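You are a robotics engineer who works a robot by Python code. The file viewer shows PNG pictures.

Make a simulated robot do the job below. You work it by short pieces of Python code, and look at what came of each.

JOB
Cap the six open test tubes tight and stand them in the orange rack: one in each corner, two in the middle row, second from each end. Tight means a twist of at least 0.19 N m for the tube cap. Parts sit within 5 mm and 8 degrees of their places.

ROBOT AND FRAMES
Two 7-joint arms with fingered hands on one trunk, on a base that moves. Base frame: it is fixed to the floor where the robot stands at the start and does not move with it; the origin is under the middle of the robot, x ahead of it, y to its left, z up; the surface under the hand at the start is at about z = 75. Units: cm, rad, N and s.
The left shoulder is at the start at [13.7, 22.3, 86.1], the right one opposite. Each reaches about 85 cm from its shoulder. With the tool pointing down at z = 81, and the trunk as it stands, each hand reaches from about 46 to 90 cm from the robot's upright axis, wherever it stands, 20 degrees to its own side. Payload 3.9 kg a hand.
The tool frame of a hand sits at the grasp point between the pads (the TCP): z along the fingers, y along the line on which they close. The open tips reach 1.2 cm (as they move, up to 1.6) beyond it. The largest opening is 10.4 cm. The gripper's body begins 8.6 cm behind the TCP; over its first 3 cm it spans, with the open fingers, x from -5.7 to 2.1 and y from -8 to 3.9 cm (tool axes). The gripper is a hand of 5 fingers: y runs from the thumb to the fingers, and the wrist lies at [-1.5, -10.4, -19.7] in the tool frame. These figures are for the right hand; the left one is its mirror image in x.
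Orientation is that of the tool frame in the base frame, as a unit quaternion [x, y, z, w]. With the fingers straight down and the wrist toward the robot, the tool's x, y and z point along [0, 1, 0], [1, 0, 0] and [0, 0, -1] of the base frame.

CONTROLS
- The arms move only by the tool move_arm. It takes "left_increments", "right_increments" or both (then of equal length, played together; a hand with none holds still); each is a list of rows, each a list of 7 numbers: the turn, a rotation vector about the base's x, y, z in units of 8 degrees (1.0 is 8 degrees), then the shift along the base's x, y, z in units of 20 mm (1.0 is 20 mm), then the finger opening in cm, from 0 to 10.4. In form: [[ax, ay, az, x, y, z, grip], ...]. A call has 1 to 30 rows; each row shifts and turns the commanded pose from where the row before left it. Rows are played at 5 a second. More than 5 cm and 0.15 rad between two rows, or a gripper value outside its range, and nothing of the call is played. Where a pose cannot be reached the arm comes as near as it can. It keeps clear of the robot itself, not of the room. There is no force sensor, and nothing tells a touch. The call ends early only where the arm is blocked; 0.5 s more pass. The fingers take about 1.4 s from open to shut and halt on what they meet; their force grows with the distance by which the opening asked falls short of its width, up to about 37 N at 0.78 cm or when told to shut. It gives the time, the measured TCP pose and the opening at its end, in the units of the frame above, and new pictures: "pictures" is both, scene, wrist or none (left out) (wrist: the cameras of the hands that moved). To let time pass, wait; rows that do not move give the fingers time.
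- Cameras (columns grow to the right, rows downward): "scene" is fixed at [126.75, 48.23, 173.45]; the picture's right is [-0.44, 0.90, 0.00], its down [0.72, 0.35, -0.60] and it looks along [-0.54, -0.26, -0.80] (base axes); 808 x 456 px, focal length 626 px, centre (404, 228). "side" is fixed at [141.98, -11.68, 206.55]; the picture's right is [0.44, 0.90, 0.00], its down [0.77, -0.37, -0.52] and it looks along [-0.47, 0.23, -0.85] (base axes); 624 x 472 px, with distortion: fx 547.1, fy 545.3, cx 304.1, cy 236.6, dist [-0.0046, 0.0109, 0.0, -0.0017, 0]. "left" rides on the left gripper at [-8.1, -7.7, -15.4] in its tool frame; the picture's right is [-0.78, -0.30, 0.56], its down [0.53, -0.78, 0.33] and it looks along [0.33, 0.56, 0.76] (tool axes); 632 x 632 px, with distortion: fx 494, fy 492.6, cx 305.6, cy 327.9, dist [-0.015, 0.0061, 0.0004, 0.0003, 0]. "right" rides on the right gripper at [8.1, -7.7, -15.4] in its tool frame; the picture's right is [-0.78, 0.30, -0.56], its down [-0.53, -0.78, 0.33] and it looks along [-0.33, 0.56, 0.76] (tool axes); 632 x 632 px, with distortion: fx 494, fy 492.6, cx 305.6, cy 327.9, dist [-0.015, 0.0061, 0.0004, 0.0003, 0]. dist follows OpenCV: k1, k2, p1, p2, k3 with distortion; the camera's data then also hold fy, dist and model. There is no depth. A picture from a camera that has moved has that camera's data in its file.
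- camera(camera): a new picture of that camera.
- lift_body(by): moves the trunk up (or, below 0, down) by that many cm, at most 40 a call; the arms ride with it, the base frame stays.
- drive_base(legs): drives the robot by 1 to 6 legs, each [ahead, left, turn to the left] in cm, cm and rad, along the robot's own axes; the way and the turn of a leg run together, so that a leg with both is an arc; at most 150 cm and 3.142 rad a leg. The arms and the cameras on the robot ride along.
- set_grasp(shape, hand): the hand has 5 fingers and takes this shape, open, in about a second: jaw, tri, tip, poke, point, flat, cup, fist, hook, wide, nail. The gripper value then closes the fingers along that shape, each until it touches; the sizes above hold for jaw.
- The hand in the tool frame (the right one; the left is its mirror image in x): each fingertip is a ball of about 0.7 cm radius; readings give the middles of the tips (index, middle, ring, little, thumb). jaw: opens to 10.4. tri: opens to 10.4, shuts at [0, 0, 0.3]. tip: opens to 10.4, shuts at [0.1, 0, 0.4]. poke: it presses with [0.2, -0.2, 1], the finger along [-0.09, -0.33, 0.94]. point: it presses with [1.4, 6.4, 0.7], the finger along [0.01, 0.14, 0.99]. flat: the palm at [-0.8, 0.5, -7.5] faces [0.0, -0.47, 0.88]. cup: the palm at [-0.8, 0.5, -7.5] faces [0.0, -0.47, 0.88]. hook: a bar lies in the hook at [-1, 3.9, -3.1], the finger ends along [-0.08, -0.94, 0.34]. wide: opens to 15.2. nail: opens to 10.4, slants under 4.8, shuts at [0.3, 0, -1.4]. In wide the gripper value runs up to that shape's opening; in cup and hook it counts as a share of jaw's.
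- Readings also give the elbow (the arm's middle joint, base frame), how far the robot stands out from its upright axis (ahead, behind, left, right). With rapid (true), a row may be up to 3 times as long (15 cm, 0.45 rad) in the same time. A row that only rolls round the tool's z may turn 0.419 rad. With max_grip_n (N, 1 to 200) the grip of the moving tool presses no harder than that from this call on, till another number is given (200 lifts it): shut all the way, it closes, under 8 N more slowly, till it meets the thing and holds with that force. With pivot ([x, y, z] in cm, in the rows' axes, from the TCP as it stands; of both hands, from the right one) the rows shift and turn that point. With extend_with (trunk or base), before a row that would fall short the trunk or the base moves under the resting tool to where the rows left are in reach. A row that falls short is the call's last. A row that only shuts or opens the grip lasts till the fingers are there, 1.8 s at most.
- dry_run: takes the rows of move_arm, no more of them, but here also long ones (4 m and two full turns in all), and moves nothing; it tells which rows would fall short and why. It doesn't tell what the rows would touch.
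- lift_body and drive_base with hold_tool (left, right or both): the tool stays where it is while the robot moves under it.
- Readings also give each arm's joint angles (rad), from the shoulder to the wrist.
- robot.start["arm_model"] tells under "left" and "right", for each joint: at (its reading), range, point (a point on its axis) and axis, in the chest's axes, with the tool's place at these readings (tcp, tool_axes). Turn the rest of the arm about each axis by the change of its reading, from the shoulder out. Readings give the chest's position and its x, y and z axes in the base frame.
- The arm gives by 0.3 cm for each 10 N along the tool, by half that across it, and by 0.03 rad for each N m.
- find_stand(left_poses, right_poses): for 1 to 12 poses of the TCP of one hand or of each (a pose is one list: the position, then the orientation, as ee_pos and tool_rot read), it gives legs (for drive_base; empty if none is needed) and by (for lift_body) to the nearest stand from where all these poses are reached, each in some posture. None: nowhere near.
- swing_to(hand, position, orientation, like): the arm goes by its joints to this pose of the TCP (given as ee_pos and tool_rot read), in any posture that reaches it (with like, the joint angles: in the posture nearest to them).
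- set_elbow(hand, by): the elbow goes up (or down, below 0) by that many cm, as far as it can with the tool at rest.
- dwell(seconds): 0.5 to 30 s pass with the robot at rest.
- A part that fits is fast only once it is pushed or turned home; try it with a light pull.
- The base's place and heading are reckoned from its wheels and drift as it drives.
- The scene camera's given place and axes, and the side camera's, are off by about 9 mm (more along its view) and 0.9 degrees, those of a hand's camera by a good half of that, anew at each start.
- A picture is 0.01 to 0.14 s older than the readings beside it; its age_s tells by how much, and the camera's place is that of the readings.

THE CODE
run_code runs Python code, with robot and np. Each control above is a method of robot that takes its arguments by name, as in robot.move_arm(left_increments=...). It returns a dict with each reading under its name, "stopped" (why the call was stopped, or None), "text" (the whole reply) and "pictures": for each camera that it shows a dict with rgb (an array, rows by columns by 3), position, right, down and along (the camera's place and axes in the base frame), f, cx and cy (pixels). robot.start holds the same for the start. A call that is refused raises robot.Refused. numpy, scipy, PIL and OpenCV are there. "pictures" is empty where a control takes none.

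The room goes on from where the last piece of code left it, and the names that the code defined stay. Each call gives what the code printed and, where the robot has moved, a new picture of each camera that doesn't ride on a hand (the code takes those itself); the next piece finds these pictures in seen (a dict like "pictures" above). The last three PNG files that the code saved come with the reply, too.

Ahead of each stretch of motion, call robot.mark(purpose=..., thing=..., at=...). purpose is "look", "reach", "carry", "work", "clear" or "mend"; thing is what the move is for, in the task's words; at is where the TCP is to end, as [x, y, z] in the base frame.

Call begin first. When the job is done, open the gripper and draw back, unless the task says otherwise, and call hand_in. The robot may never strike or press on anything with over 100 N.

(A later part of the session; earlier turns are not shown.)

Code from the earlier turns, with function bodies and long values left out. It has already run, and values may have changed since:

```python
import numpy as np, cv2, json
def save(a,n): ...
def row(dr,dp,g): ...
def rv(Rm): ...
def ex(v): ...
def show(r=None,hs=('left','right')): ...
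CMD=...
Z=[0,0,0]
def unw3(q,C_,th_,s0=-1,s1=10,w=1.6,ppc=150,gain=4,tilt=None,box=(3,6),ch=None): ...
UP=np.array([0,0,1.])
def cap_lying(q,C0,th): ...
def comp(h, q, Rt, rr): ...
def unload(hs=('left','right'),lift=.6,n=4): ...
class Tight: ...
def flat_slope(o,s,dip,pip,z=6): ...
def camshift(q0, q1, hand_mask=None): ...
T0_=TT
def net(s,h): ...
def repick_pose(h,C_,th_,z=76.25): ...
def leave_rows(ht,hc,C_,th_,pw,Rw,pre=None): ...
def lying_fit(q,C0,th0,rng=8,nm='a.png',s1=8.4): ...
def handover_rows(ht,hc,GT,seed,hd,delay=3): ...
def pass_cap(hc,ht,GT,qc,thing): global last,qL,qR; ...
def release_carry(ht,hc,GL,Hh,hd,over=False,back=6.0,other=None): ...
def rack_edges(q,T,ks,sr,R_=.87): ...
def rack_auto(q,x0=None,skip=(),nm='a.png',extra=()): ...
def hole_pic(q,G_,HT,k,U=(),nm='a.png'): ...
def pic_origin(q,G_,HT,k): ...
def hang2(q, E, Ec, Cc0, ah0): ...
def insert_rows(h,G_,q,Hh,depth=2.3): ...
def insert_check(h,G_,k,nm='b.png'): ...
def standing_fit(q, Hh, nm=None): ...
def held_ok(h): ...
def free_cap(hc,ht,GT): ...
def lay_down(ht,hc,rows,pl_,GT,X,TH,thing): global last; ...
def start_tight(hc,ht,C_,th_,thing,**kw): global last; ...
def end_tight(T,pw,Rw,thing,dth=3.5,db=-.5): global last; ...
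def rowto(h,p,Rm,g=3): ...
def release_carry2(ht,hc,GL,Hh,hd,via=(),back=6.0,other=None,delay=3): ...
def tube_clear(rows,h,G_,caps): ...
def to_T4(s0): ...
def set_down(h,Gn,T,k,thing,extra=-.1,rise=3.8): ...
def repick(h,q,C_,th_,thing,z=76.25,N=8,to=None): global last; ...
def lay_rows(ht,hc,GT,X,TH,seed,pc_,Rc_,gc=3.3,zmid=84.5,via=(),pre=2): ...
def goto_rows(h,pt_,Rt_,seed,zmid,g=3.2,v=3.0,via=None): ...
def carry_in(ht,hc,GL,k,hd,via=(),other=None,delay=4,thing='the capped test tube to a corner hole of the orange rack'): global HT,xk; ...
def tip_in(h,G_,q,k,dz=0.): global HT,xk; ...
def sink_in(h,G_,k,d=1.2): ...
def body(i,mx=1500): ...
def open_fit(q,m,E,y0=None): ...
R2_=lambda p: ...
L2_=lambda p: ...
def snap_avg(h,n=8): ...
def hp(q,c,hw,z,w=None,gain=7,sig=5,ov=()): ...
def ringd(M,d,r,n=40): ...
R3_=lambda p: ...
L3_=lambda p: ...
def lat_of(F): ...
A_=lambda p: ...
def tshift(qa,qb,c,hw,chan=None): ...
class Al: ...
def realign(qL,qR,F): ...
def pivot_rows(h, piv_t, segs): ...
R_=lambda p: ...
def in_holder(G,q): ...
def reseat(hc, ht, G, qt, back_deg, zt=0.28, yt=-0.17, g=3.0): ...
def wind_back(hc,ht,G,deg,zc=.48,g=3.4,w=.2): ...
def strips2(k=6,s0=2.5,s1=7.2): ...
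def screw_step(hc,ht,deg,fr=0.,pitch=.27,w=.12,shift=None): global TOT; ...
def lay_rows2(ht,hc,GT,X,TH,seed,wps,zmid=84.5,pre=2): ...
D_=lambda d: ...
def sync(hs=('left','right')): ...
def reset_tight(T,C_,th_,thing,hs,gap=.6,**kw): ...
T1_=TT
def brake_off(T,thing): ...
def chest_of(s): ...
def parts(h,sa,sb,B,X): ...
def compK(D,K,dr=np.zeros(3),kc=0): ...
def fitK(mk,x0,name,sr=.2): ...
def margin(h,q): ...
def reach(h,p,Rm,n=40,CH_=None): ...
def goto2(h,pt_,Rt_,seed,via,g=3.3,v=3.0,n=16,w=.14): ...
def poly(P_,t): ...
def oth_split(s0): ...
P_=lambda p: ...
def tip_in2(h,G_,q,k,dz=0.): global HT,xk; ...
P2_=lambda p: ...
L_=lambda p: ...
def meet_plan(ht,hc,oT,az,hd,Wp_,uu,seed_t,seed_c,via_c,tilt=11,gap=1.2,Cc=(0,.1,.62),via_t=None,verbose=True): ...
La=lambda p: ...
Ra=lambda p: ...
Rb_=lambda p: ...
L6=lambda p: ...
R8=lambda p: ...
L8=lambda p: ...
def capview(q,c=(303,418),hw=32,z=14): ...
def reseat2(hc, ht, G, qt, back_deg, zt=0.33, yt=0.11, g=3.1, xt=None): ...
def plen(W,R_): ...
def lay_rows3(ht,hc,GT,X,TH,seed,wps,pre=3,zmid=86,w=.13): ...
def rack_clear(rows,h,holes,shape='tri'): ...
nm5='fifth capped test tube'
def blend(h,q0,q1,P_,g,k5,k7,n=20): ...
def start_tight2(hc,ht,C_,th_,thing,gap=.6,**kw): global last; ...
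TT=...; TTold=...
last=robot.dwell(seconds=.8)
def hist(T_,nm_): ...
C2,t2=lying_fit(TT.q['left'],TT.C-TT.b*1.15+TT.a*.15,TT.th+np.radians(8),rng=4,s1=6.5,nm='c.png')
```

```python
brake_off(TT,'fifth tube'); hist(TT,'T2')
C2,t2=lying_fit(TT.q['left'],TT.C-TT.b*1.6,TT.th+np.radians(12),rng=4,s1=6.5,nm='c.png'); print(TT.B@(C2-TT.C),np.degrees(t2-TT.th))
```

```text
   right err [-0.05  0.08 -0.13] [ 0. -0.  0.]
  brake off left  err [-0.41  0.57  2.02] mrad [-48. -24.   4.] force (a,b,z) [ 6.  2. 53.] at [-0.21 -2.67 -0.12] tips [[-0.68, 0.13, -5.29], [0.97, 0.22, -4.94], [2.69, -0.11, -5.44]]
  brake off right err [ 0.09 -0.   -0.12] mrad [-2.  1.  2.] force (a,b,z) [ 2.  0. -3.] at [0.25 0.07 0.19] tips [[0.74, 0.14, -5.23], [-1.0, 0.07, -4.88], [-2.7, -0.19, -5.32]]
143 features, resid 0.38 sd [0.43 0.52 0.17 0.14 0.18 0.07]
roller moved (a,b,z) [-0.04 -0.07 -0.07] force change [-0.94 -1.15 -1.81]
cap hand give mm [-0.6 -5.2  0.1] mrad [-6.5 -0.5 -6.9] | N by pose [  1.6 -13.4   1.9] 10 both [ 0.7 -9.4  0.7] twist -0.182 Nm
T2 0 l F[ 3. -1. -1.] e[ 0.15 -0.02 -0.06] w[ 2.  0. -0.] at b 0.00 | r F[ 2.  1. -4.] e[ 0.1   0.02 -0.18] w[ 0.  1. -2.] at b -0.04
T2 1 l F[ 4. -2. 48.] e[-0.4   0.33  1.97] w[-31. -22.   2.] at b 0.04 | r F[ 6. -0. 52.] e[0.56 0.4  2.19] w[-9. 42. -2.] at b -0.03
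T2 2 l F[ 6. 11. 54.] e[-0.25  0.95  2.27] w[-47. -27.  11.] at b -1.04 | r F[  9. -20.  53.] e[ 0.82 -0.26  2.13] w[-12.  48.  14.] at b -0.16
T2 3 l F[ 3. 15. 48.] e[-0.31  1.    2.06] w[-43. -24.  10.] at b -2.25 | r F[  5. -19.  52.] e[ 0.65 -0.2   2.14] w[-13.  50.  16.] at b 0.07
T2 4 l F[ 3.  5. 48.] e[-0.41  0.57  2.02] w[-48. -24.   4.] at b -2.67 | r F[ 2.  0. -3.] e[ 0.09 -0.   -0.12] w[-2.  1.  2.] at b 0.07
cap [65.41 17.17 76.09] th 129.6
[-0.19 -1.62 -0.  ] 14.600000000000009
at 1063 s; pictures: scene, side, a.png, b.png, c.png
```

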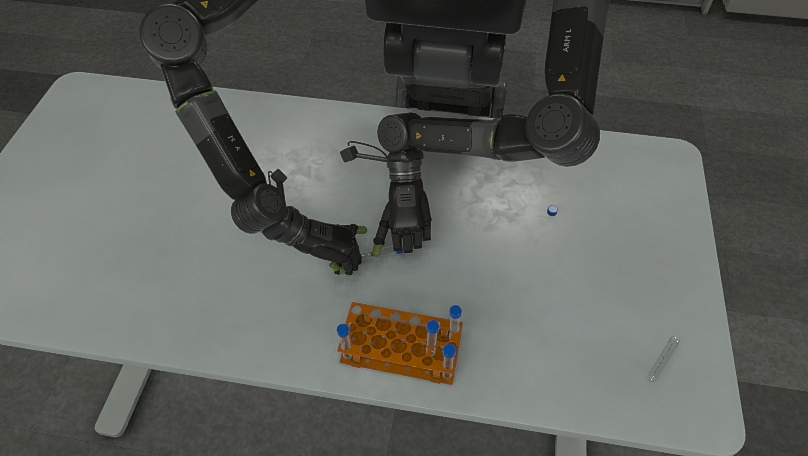

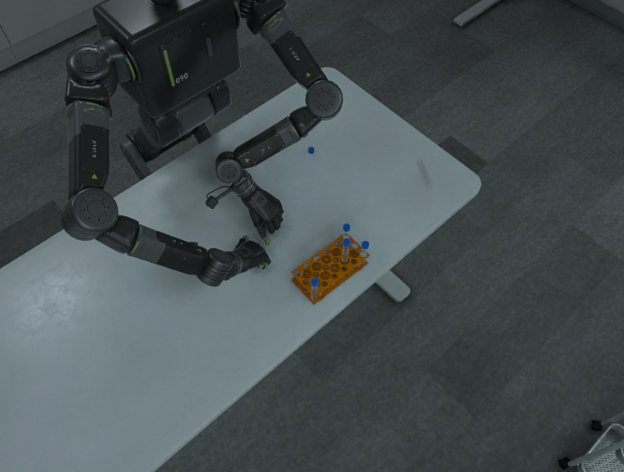

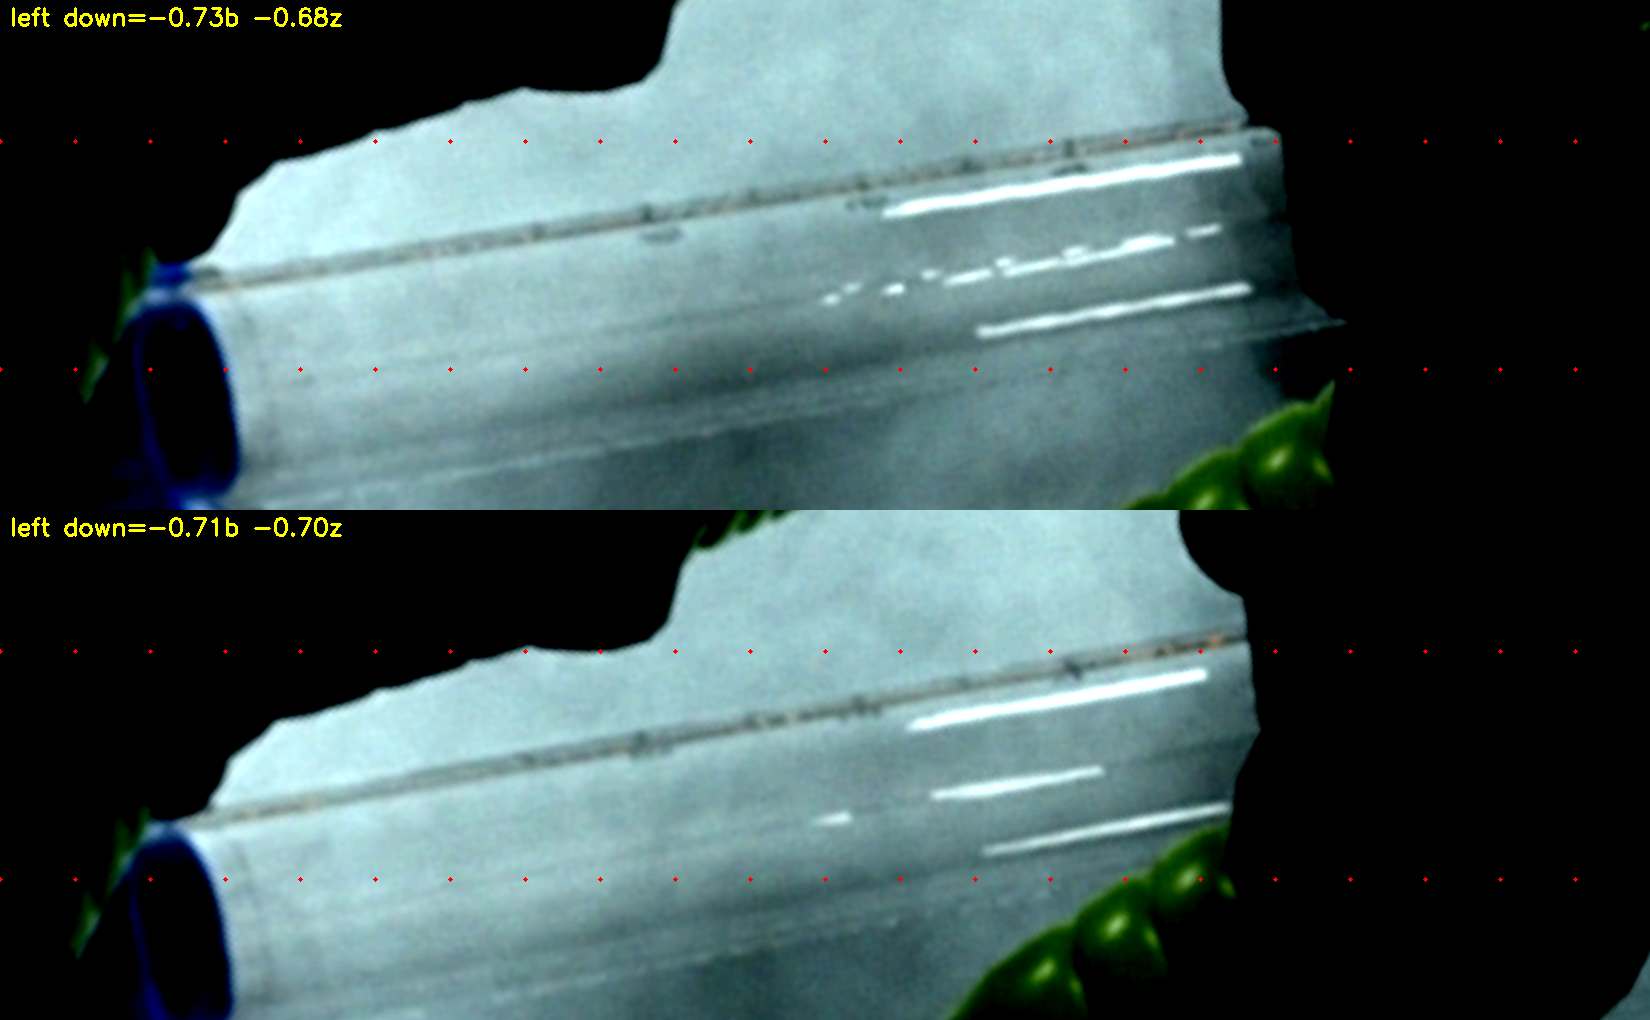

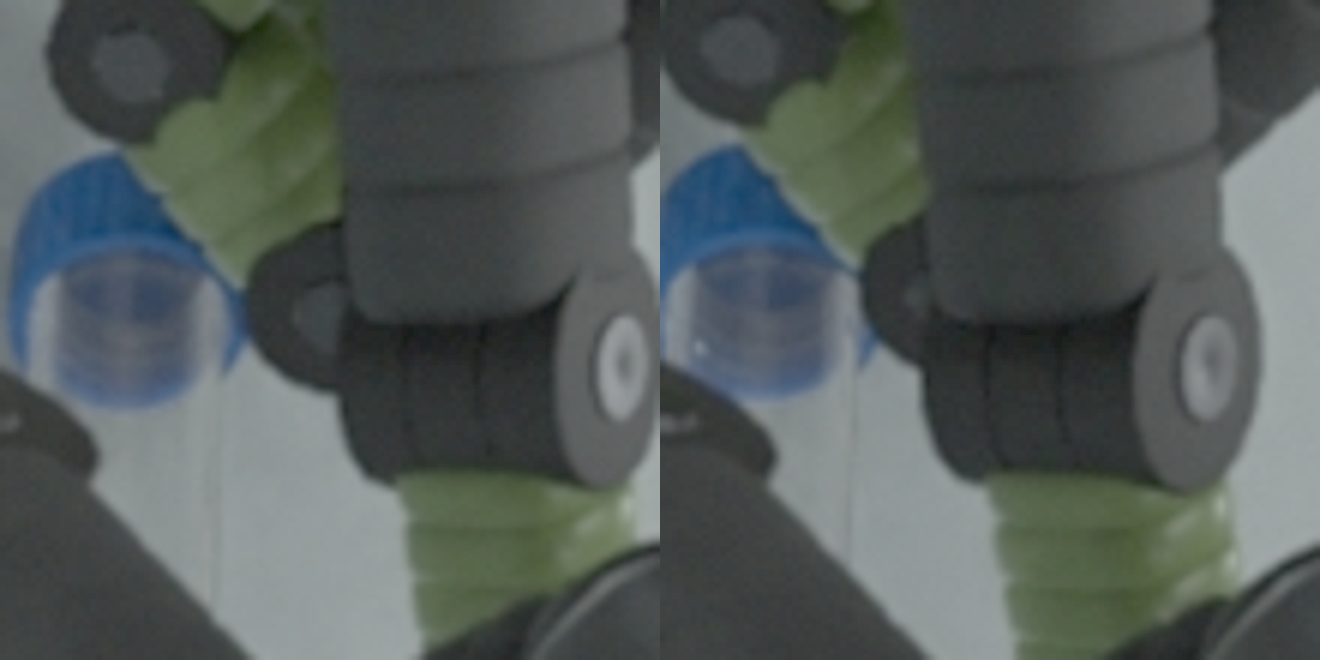

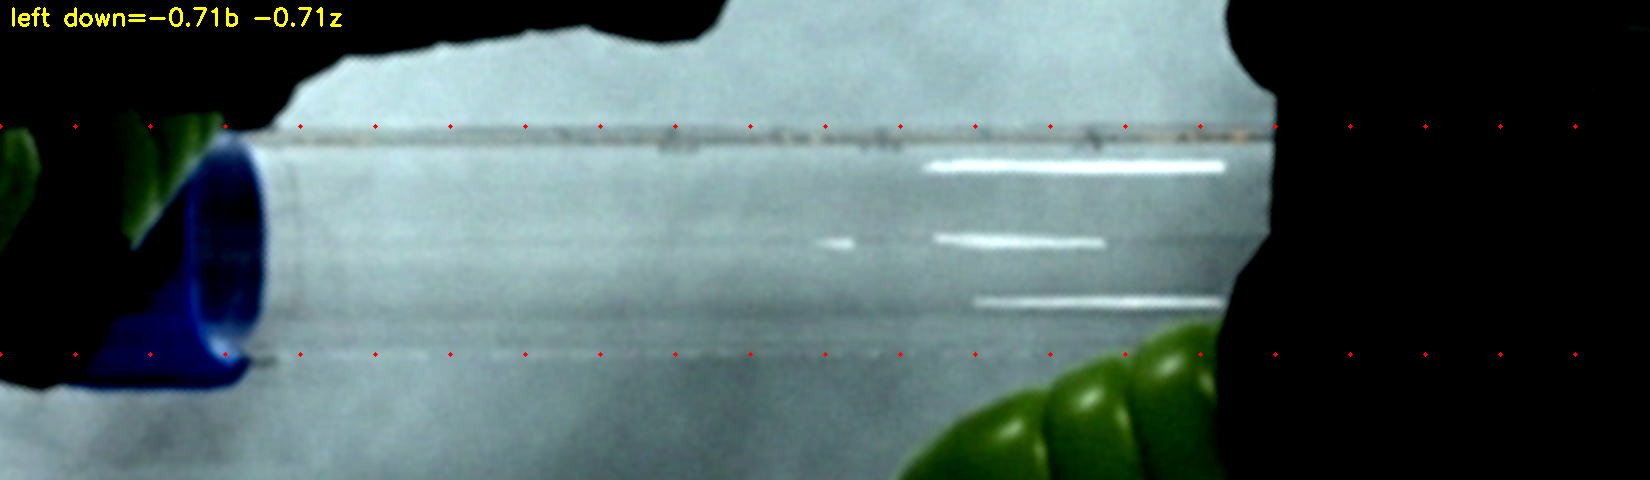

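```python
Cr=cap_lying(TT.q['right'],C2,t2); print(TT.B@(Cr-TT.C)); C2=(C2+np.r_[Cr[:2],C2[2]])/2; t3=TT.th+np.radians(13.5)
T2_=Tight('left','right',C2,t3,yaw=3); h='right'; p,Rm=CMD[h]; pk,Rk=T2_.P[h]; v=rv(Rk@Rm.T); d=pk-p
dd=T2_.D(h)@np.array([0,0,56]); wb=T2_.D(h)@np.array([0,-22,0]); vr=T2_.a*np.radians(11); R2=ex(vr)@Rk
t=robot.dry_run(right_increments=[row(v/4,d*[1,1,0]/4,.6)]*4+[row(Z,UP*d[2],.6),row(Z,dd,.6),row(vr,wb+T2_.b*.2+(Rk-R2)@T2_.K,.6)])['text']; print(t[:300])
if 'every row is in reach' in t:
    T2a=TT; TT=reset_tight(T2a,C2,t3,nm5,('left',),yaw=3); TT.errs('hover'); TT.pics(1); show()
```

```text
[-0.34 -1.67 -0.01]
every row is in reach
right fingertips at the last pose, as now bent (base frame): [[72.8, 8.0, 76.2], [74.1, 9.1, 76.0], [75.5, 10.0, 76.7], [76.9, 10.9, 77.6], [66.6, 8.8, 75.1]]
2.2
   left err [-0.02 -0.03 -0.11] [ 0.  0. -0.]
   right err [ 0.08  0.09 -0.08] [ 0. -0.  0.]
left bookkeeping off by [-0.05  0.02 -0.09]
right bookkeeping off by [ 0.04  0.1  -0.09]
cap [65.57 17.21 76.09] th 128.9
moved [ 0.    0.18 -0.  ] turned 0.4
  hover left  err [-0.05  0.04  0.08] mrad [ 3.  3. -2.] force (a,b,z) [-1.  1.  1.] at [-0.    0.02  0.59] tips [[-0.7, 0.25, -5.09], [0.97, 0.22, -4.94], [2.69, -0.11, -5.44]]
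  hover right err [-0.08  0.04  0.  ] mrad [-4.  0.  2.] force (a,b,z) [-1.  1. -0.] at [-0.03  0.13  0.51] tips [[0.74, 0.14, -5.23], [-1.0, 0.07, -4.88], [-2.7, -0.19, -5.32]]
t 1066.4 stopped None chest [27.29, 9.69, 121.08]
left [63.97 17.06 74.68] x [-0.66  0.75  0.07] z [-0.04  0.06 -1.  ] hd 41.3 w 0.24 
   q [1.07, 0.024, -1.93, 1.628, 0.536, -1.752, 2.244] elb [52.77, 38.61, 104.37] 
   tips [[-0.7, 0.25, -5.09], [0.97, 0.22, -4.94], [2.69, -0.11, -5.44], [4.44, -0.26, -6.11], [-4.9, 4.95, -4.24]]
right [73.28  8.91 74.2 ] x [-0.71 -0.63 -0.29] z [ 0.16  0.26 -0.95] hd 133.1 w 0.25 
   q [1.192, 0.709, -1.895, 1.405, -0.789, 0.691, 1.08] elb [64.92, -23.73, 110.42] 
   tips [[0.74, 0.14, -5.23], [-1.0, 0.07, -4.88], [-2.7, -0.19, -5.32], [-4.47, -0.29, -6.08], [4.91, 4.7, -4.09]]
at 1066 s; pictures: scene, side, c.png, a.png, b.png
```

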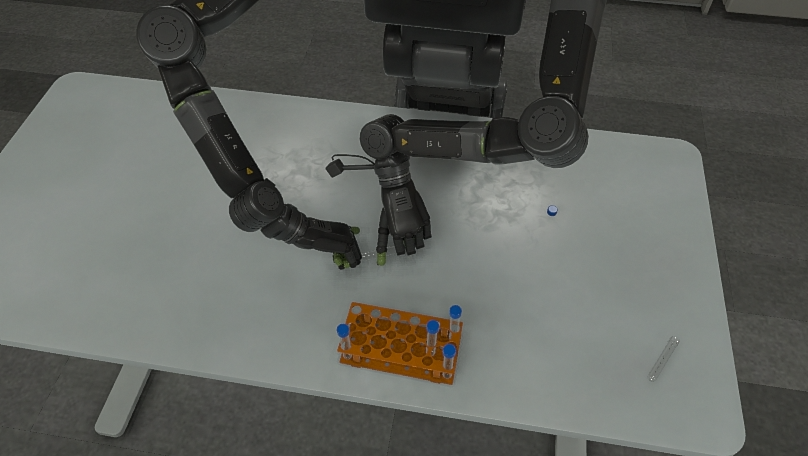

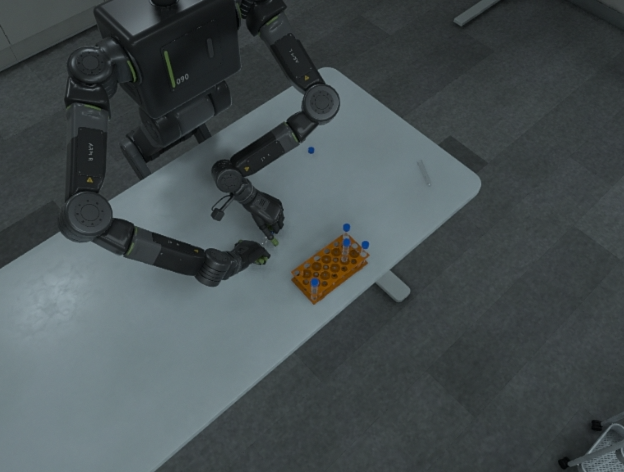

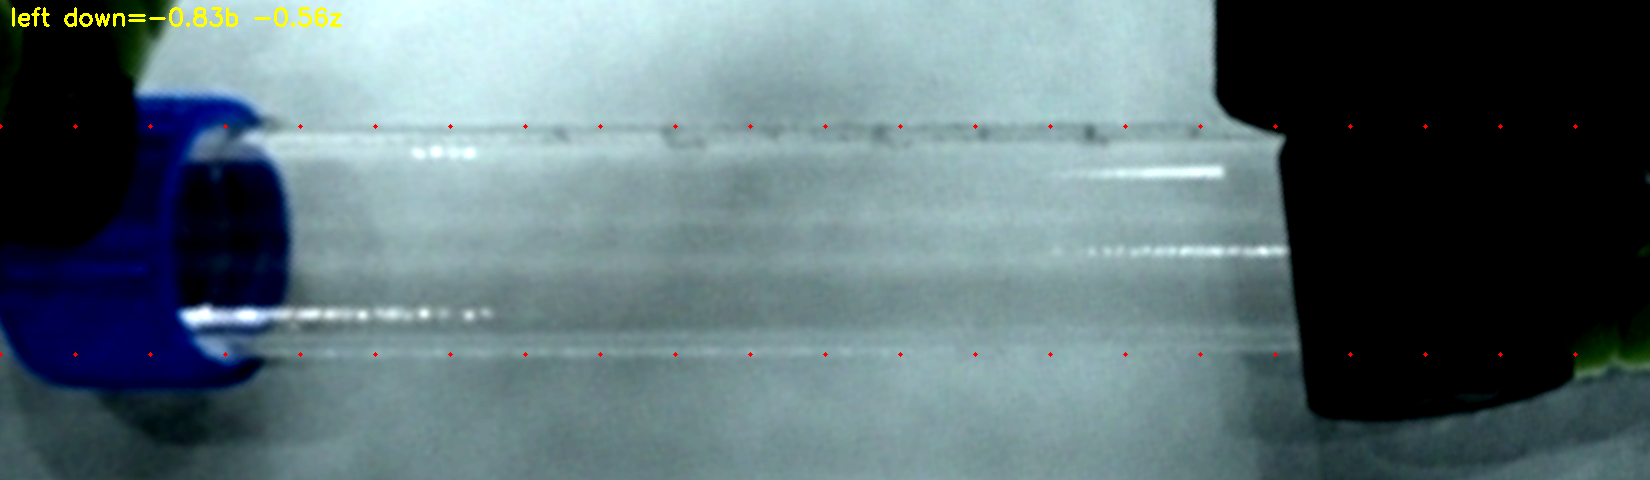

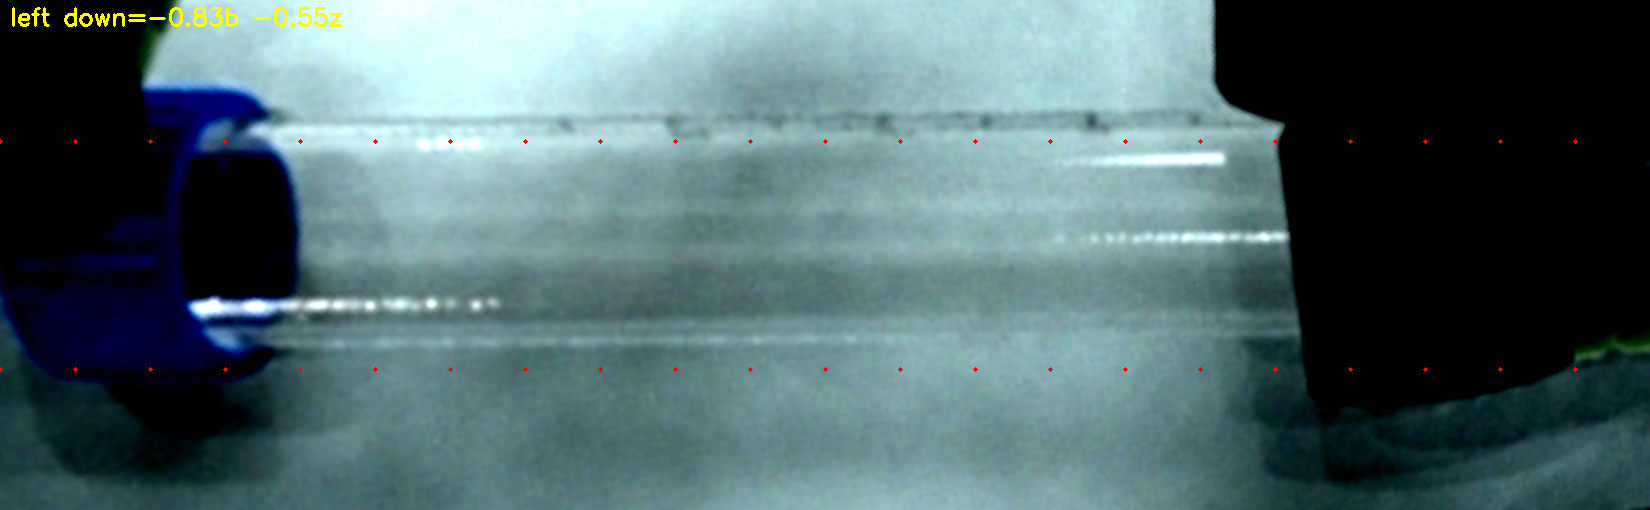

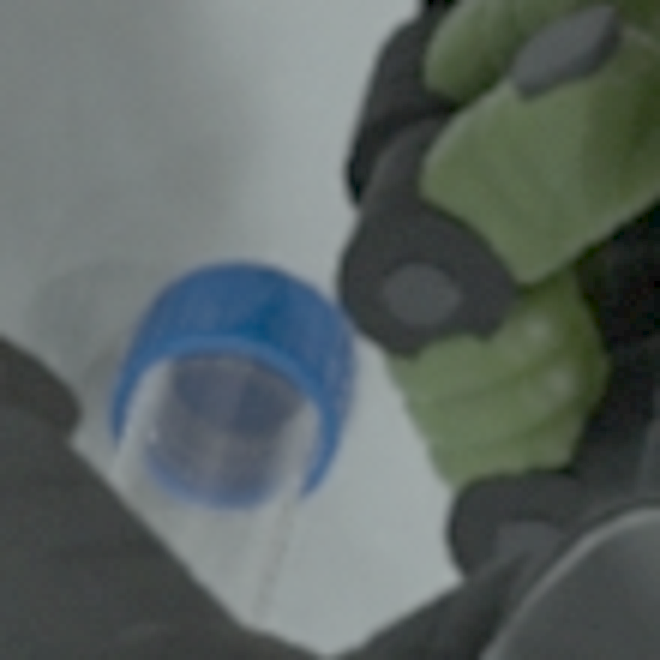

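```python
S_keep,hov_keep,q_keep=TT.S,TT.hov,TT.q; Cs_,ts_=TT.seen
TT=Tight('left','right',Cs_-TT.b*.03,ts_,yaw=3); TT.S=S_keep; TT.hov=hov_keep; TT.q=q_keep
TT.press(Nc=52,Nb=55,pre=1); print(last['stopped'])
if not last['stopped']:
    TT.pics(2); hist(TT,'T2b')
```

```text
2.8
   left err [ 0.81 -0.14  1.85] [ 0.   -0.03  0.  ]
   right err [0.12 0.57 2.33] [ 0.04  0.02 -0.  ]
  pressed left  err [-0.56  0.49  1.94] mrad [-23. -19.   1.] force (a,b,z) [-0.  6. 46.] at [ 0.08  0.36 -0.25] tips [[-0.75, 0.23, -5.59], [0.97, 0.22, -4.94], [2.69, -0.11, -5.44]]
  pressed right err [0.4  0.45 2.28] mrad [-10.  45.  -4.] force (a,b,z) [ 3. -0. 52.] at [ 0.05 -0.   -0.2 ] tips [[0.68, 0.23, -5.18], [-0.93, 0.16, -4.95], [-2.7, -0.19, -5.32]]
None
T2b 0 l F[-1.  1.  1.] e[-0.05  0.04  0.08] w[ 3.  3. -2.] at b -0.13 | r F[-2.  1. -0.] e[-0.08  0.04  0.  ] w[-4.  0.  2.] at b -0.10
T2b 1 l F[-1.  7. 46.] e[-0.56  0.49  1.94] w[-23. -19.   1.] at b 0.36 | r F[ 3. -0. 53.] e[0.4  0.45 2.28] w[-10.  45.  -4.] at b -0.00
at 1068 s; pictures: scene, side, a.png, b.png
```

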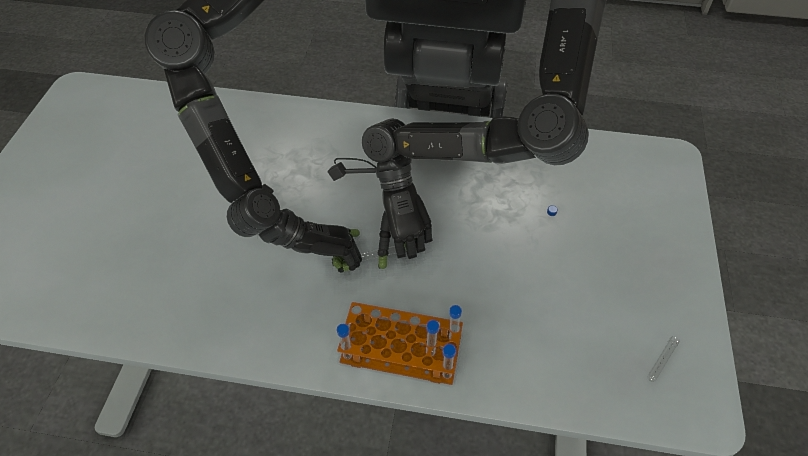

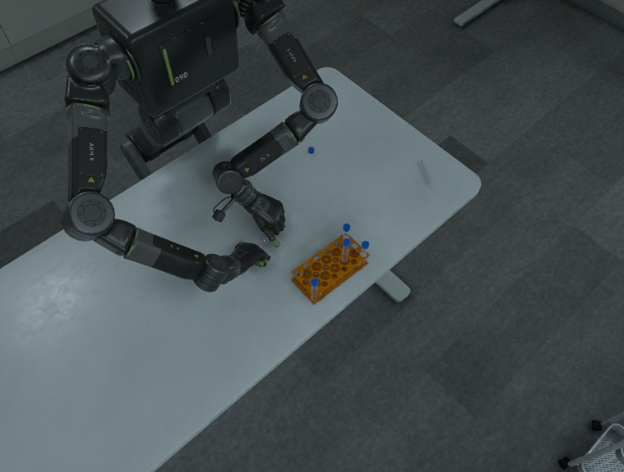

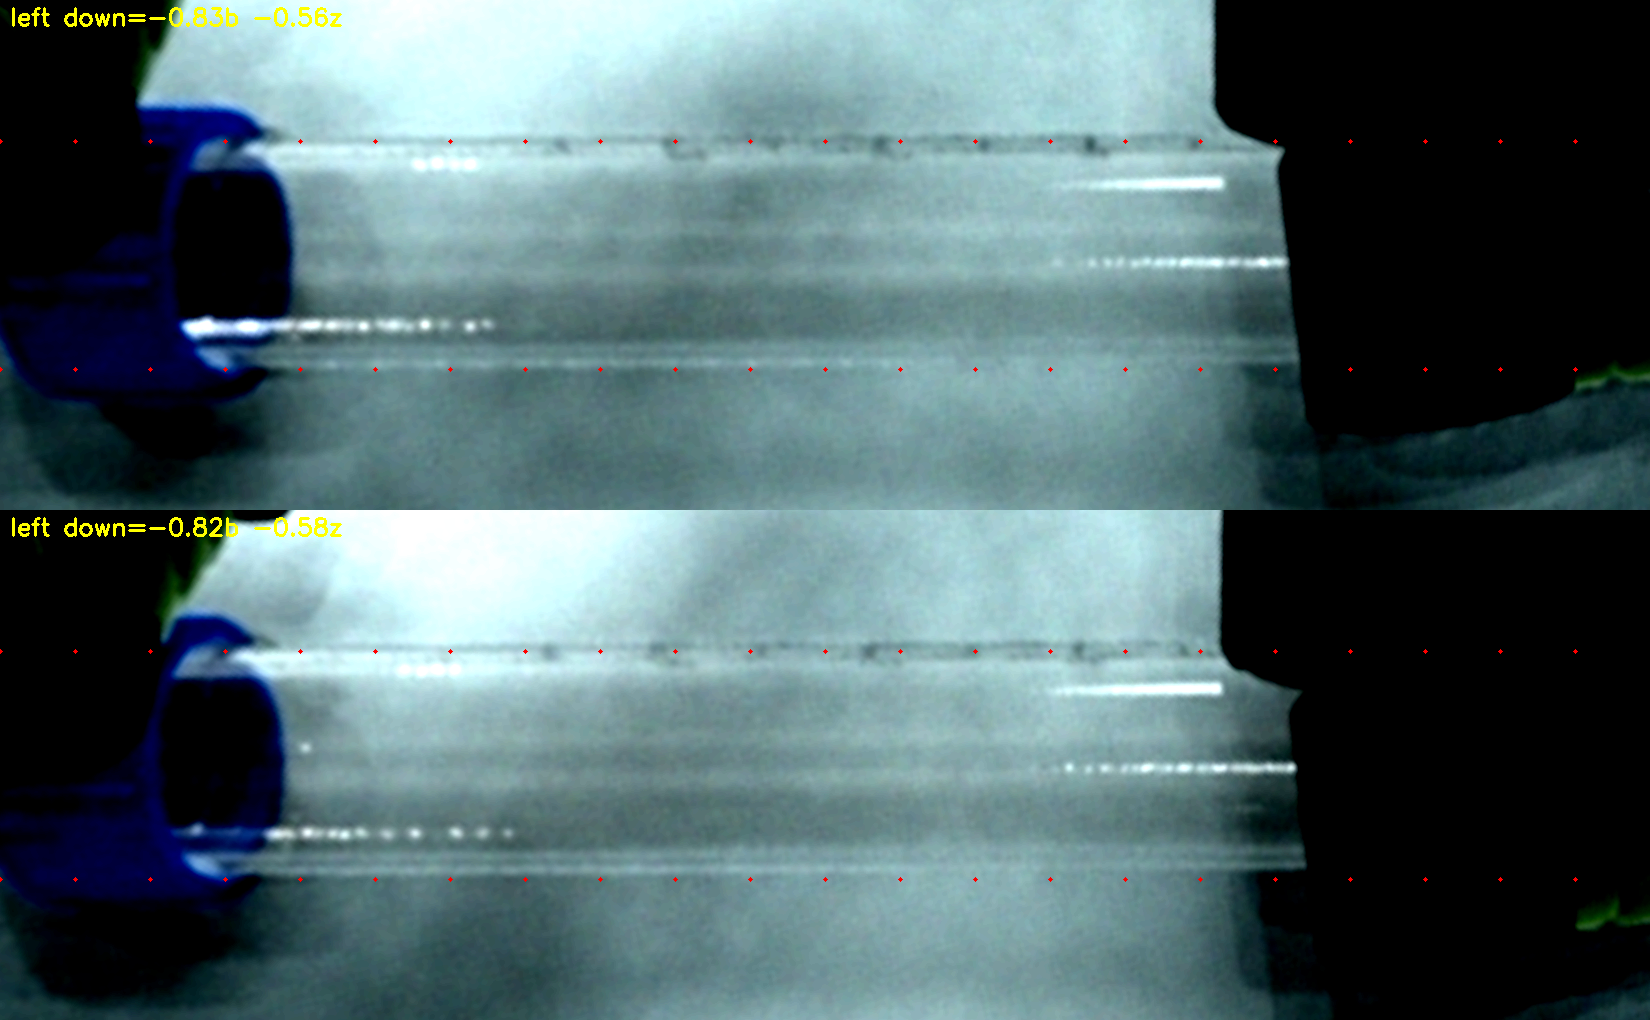

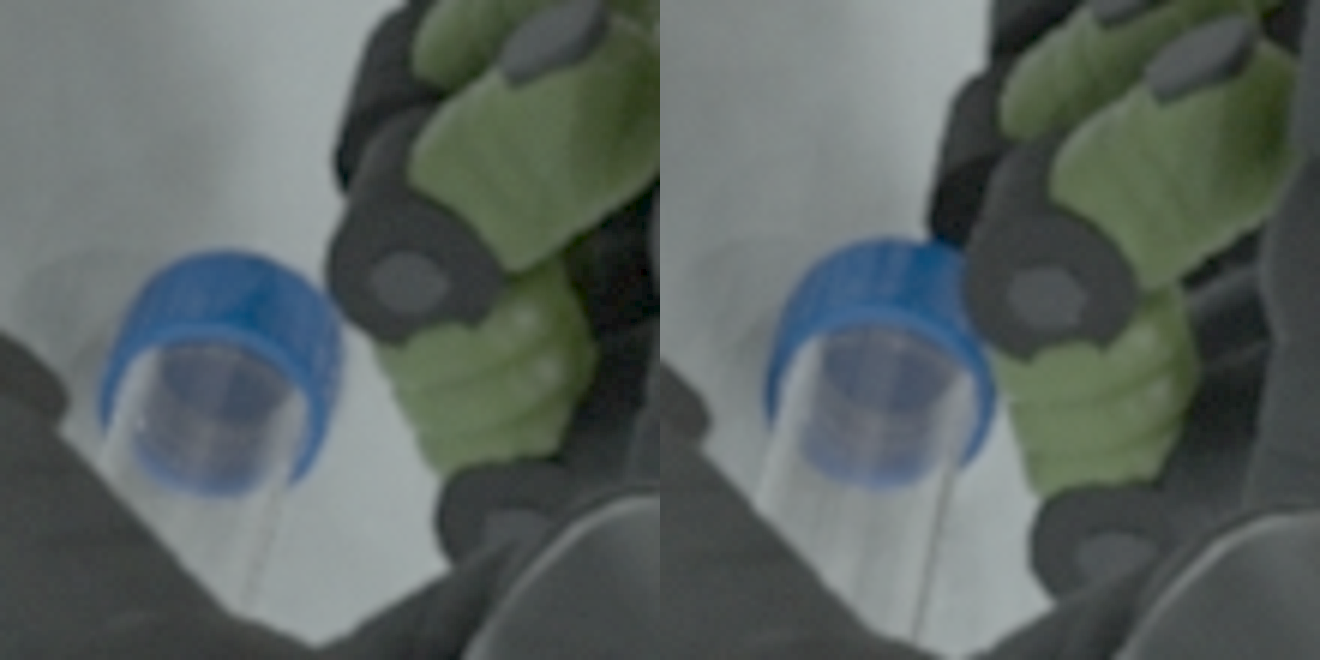

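```python
TT.roll(Fb=21,db=.15,dc=1.35,ub=-.03,uc=-.05); print(last['stopped']); TT.pics(2); hist(TT,'T2b')
```

```text
right err [-0.72 -0.01  2.12] [0.05 0.02 0.02]
   left err [1.01 0.38 2.18] [ 0.01 -0.04  0.01]
  rolled left  err [-0.37  1.01  2.25] mrad [-35. -21.  11.] force (a,b,z) [ 4. 15. 56.] at [ 0.06 -1.22 -0.02] tips [[-0.75, 0.01, -5.22], [0.97, 0.22, -4.94], [2.69, -0.11, -5.44]]
  rolled right err [ 0.44 -0.44  2.15] mrad [-15.  51.  24.] force (a,b,z) [  4. -23.  53.] at [ 0.21 -0.24 -0.32] tips [[0.8, 0.15, -5.12], [-1.03, 0.11, -4.99], [-2.7, -0.19, -5.32]]
None
T2b 0 l F[-1.  1.  1.] e[-0.05  0.04  0.08] w[ 3.  3. -2.] at b -0.13 | r F[-2.  1. -0.] e[-0.08  0.04  0.  ] w[-4.  0.  2.] at b -0.10
T2b 1 l F[-1.  7. 46.] e[-0.56  0.49  1.94] w[-23. -19.   1.] at b 0.36 | r F[ 3. -0. 53.] e[0.4  0.45 2.28] w[-10.  45.  -4.] at b -0.00
T2b 2 l F[ 3. 16. 54.] e[-0.37  1.01  2.25] w[-35. -21.  11.] at b -1.22 | r F[  5. -27.  54.] e[ 0.44 -0.44  2.15] w[-15.  51.  24.] at b -0.24
at 1071 s; pictures: scene, side, a.png, b.png
```

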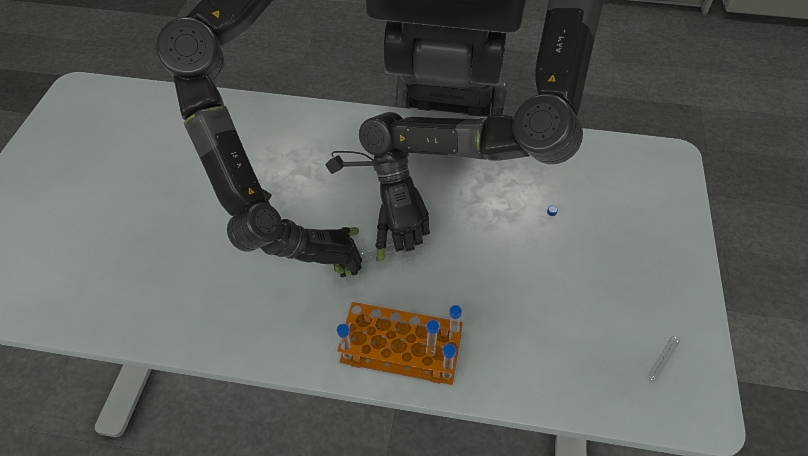

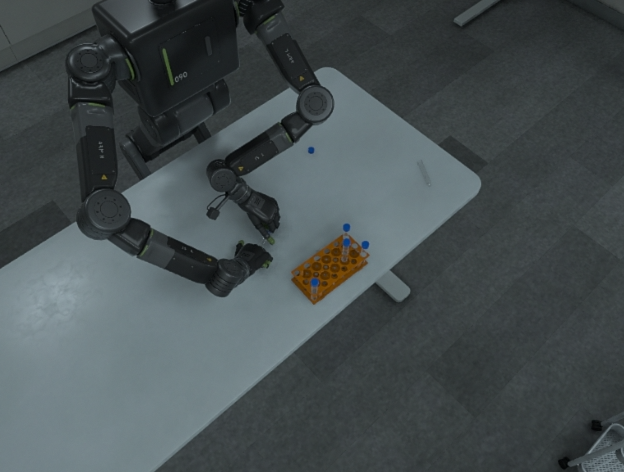

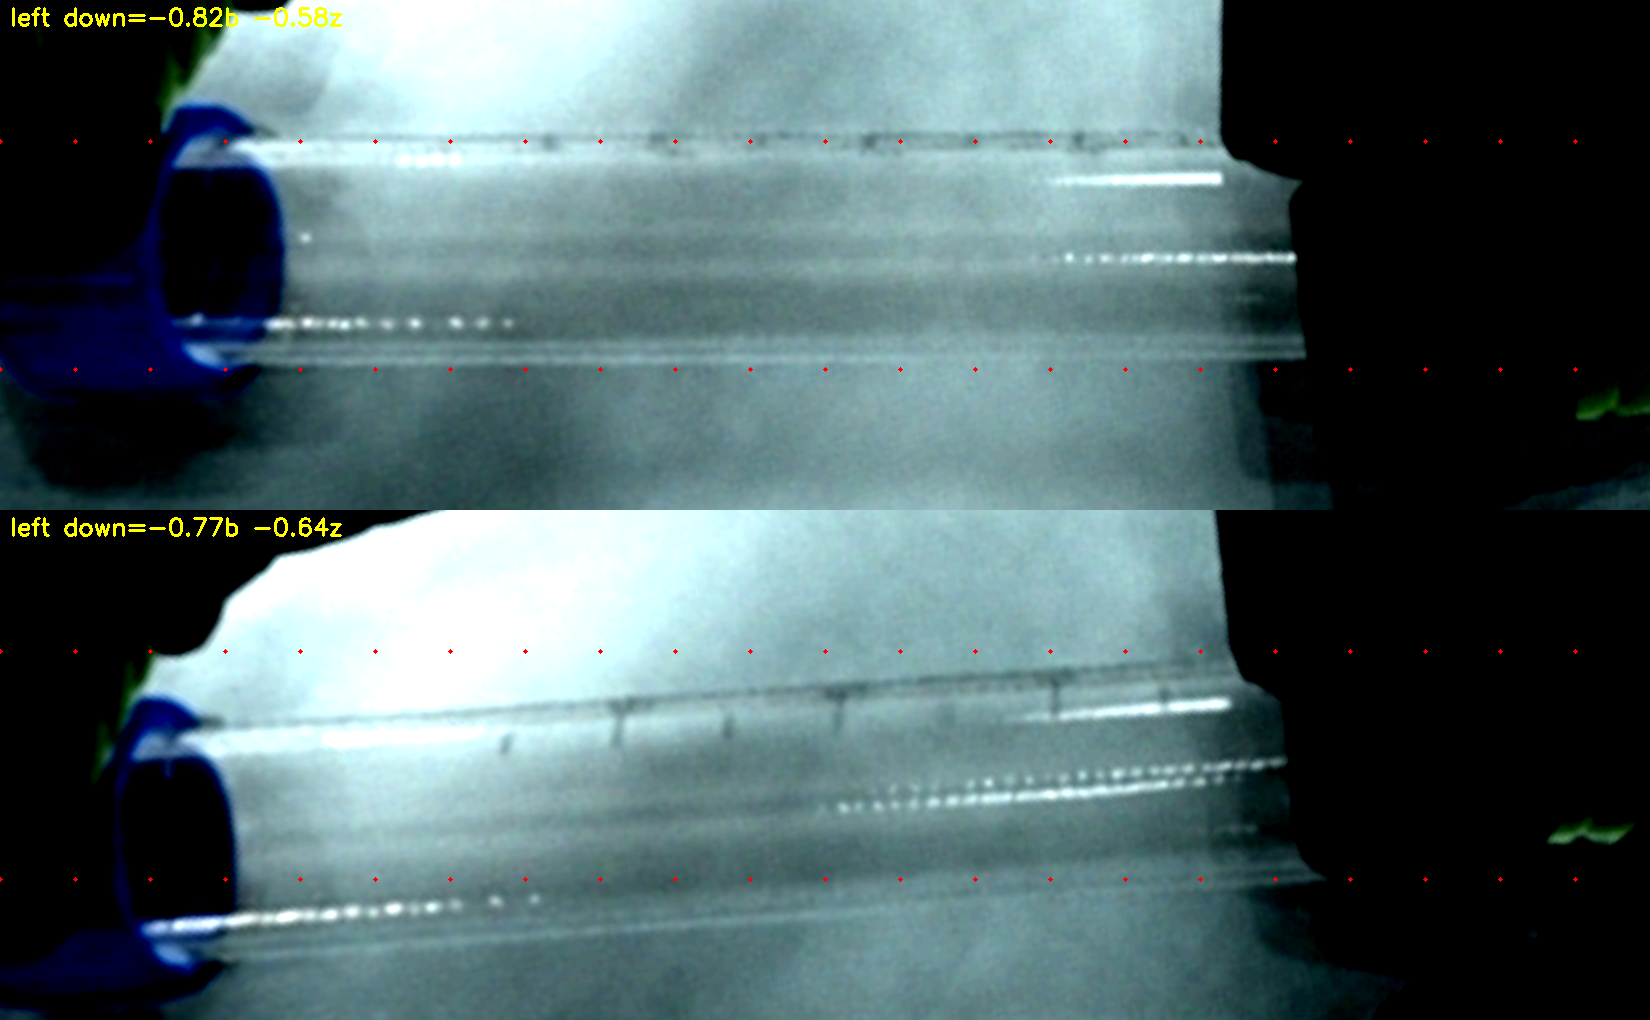

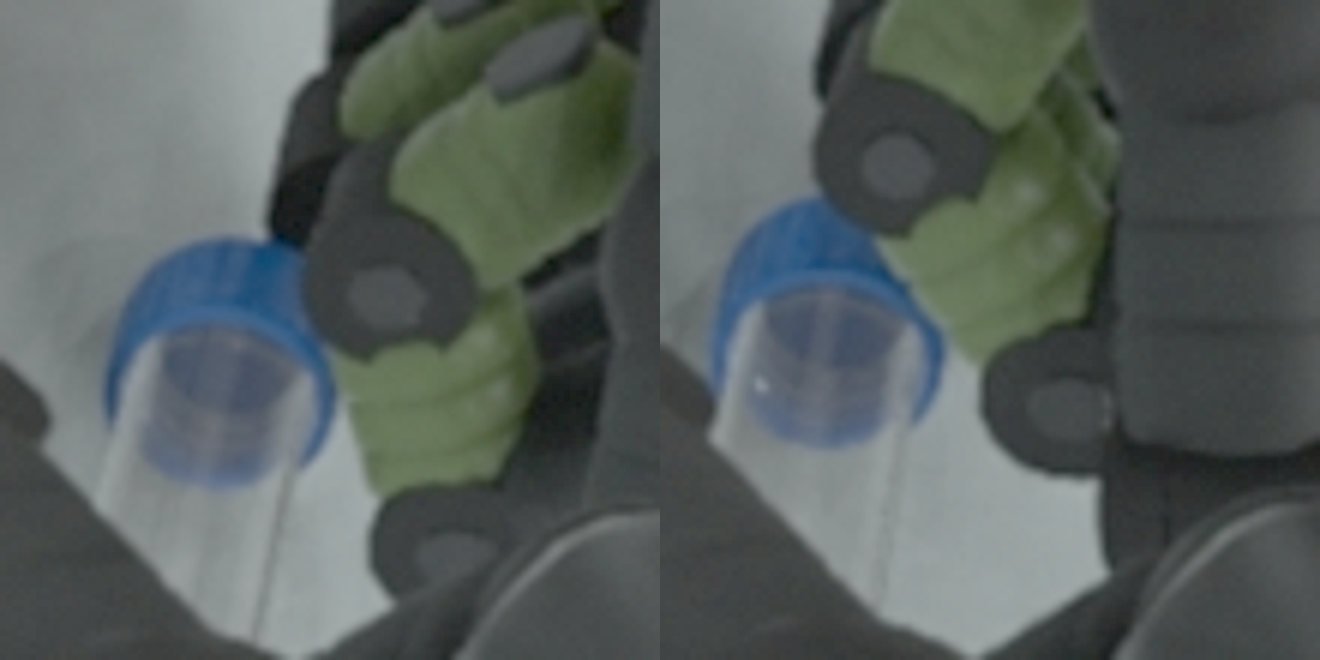

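```python
brake_off(TT,'fifth tube'); hist(TT,'T2b')
C2,t2=lying_fit(TT.q['left'],TT.C-TT.b*1.0,TT.th+np.radians(7),rng=4,s1=6.5,nm='c.png'); db_=TT.b@(C2-TT.C); print(TT.B@(C2-TT.C),np.degrees(t2-TT.th))
```

```text
right err [-0.04 -0.15 -0.12] [ 0. -0.  0.]
  brake off left  err [-0.55  0.51  2.19] mrad [-43. -26.   4.] force (a,b,z) [ 4.  5. 56.] at [-0.12 -1.72 -0.08] tips [[-0.83, 0.24, -5.25], [0.97, 0.22, -4.94], [2.69, -0.11, -5.44]]
  brake off right err [-0.05 -0.15 -0.09] mrad [-4. -2.  1.] force (a,b,z) [-0. -3. -2.] at [ 0.15 -0.38  0.24] tips [[0.8, 0.15, -5.12], [-1.06, 0.23, -4.93], [-2.7, -0.19, -5.32]]
83 features, resid 0.32 sd [0.52 1.02 0.27 0.17 0.22 0.15]
roller moved (a,b,z) [-0.19 -0.44  0.08] force change [-0.92 -8.7   1.91]
cap hand give mm [-1.  -6.3  0.4] mrad [-8.8 -4.2 -8.4] | N by pose [  3.2 -14.6   3.5] 10 both [  2.6 -11.8   1. ] twist -0.227 Nm
T2b 0 l F[-1.  1.  1.] e[-0.05  0.04  0.08] w[ 3.  3. -2.] at b -0.13 | r F[-2.  1. -0.] e[-0.08  0.04  0.  ] w[-4.  0.  2.] at b -0.10
T2b 1 l F[-1.  7. 46.] e[-0.56  0.49  1.94] w[-23. -19.   1.] at b 0.36 | r F[ 3. -0. 53.] e[0.4  0.45 2.28] w[-10.  45.  -4.] at b -0.00
T2b 2 l F[ 3. 16. 54.] e[-0.37  1.01  2.25] w[-35. -21.  11.] at b -1.22 | r F[  5. -27.  54.] e[ 0.44 -0.44  2.15] w[-15.  51.  24.] at b -0.24
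T2b 3 l F[ 2.  7. 53.] e[-0.55  0.51  2.19] w[-43. -26.   4.] at b -1.72 | r F[-0. -3. -1.] e[-0.05 -0.15 -0.09] w[-4. -2.  1.] at b -0.38
cap [64.83 16.6  76.09] th 135.9
[-0.01 -0.92 -0.  ] 6.999999999999997
at 1073 s; pictures: scene, side, a.png, b.png, c.png
```

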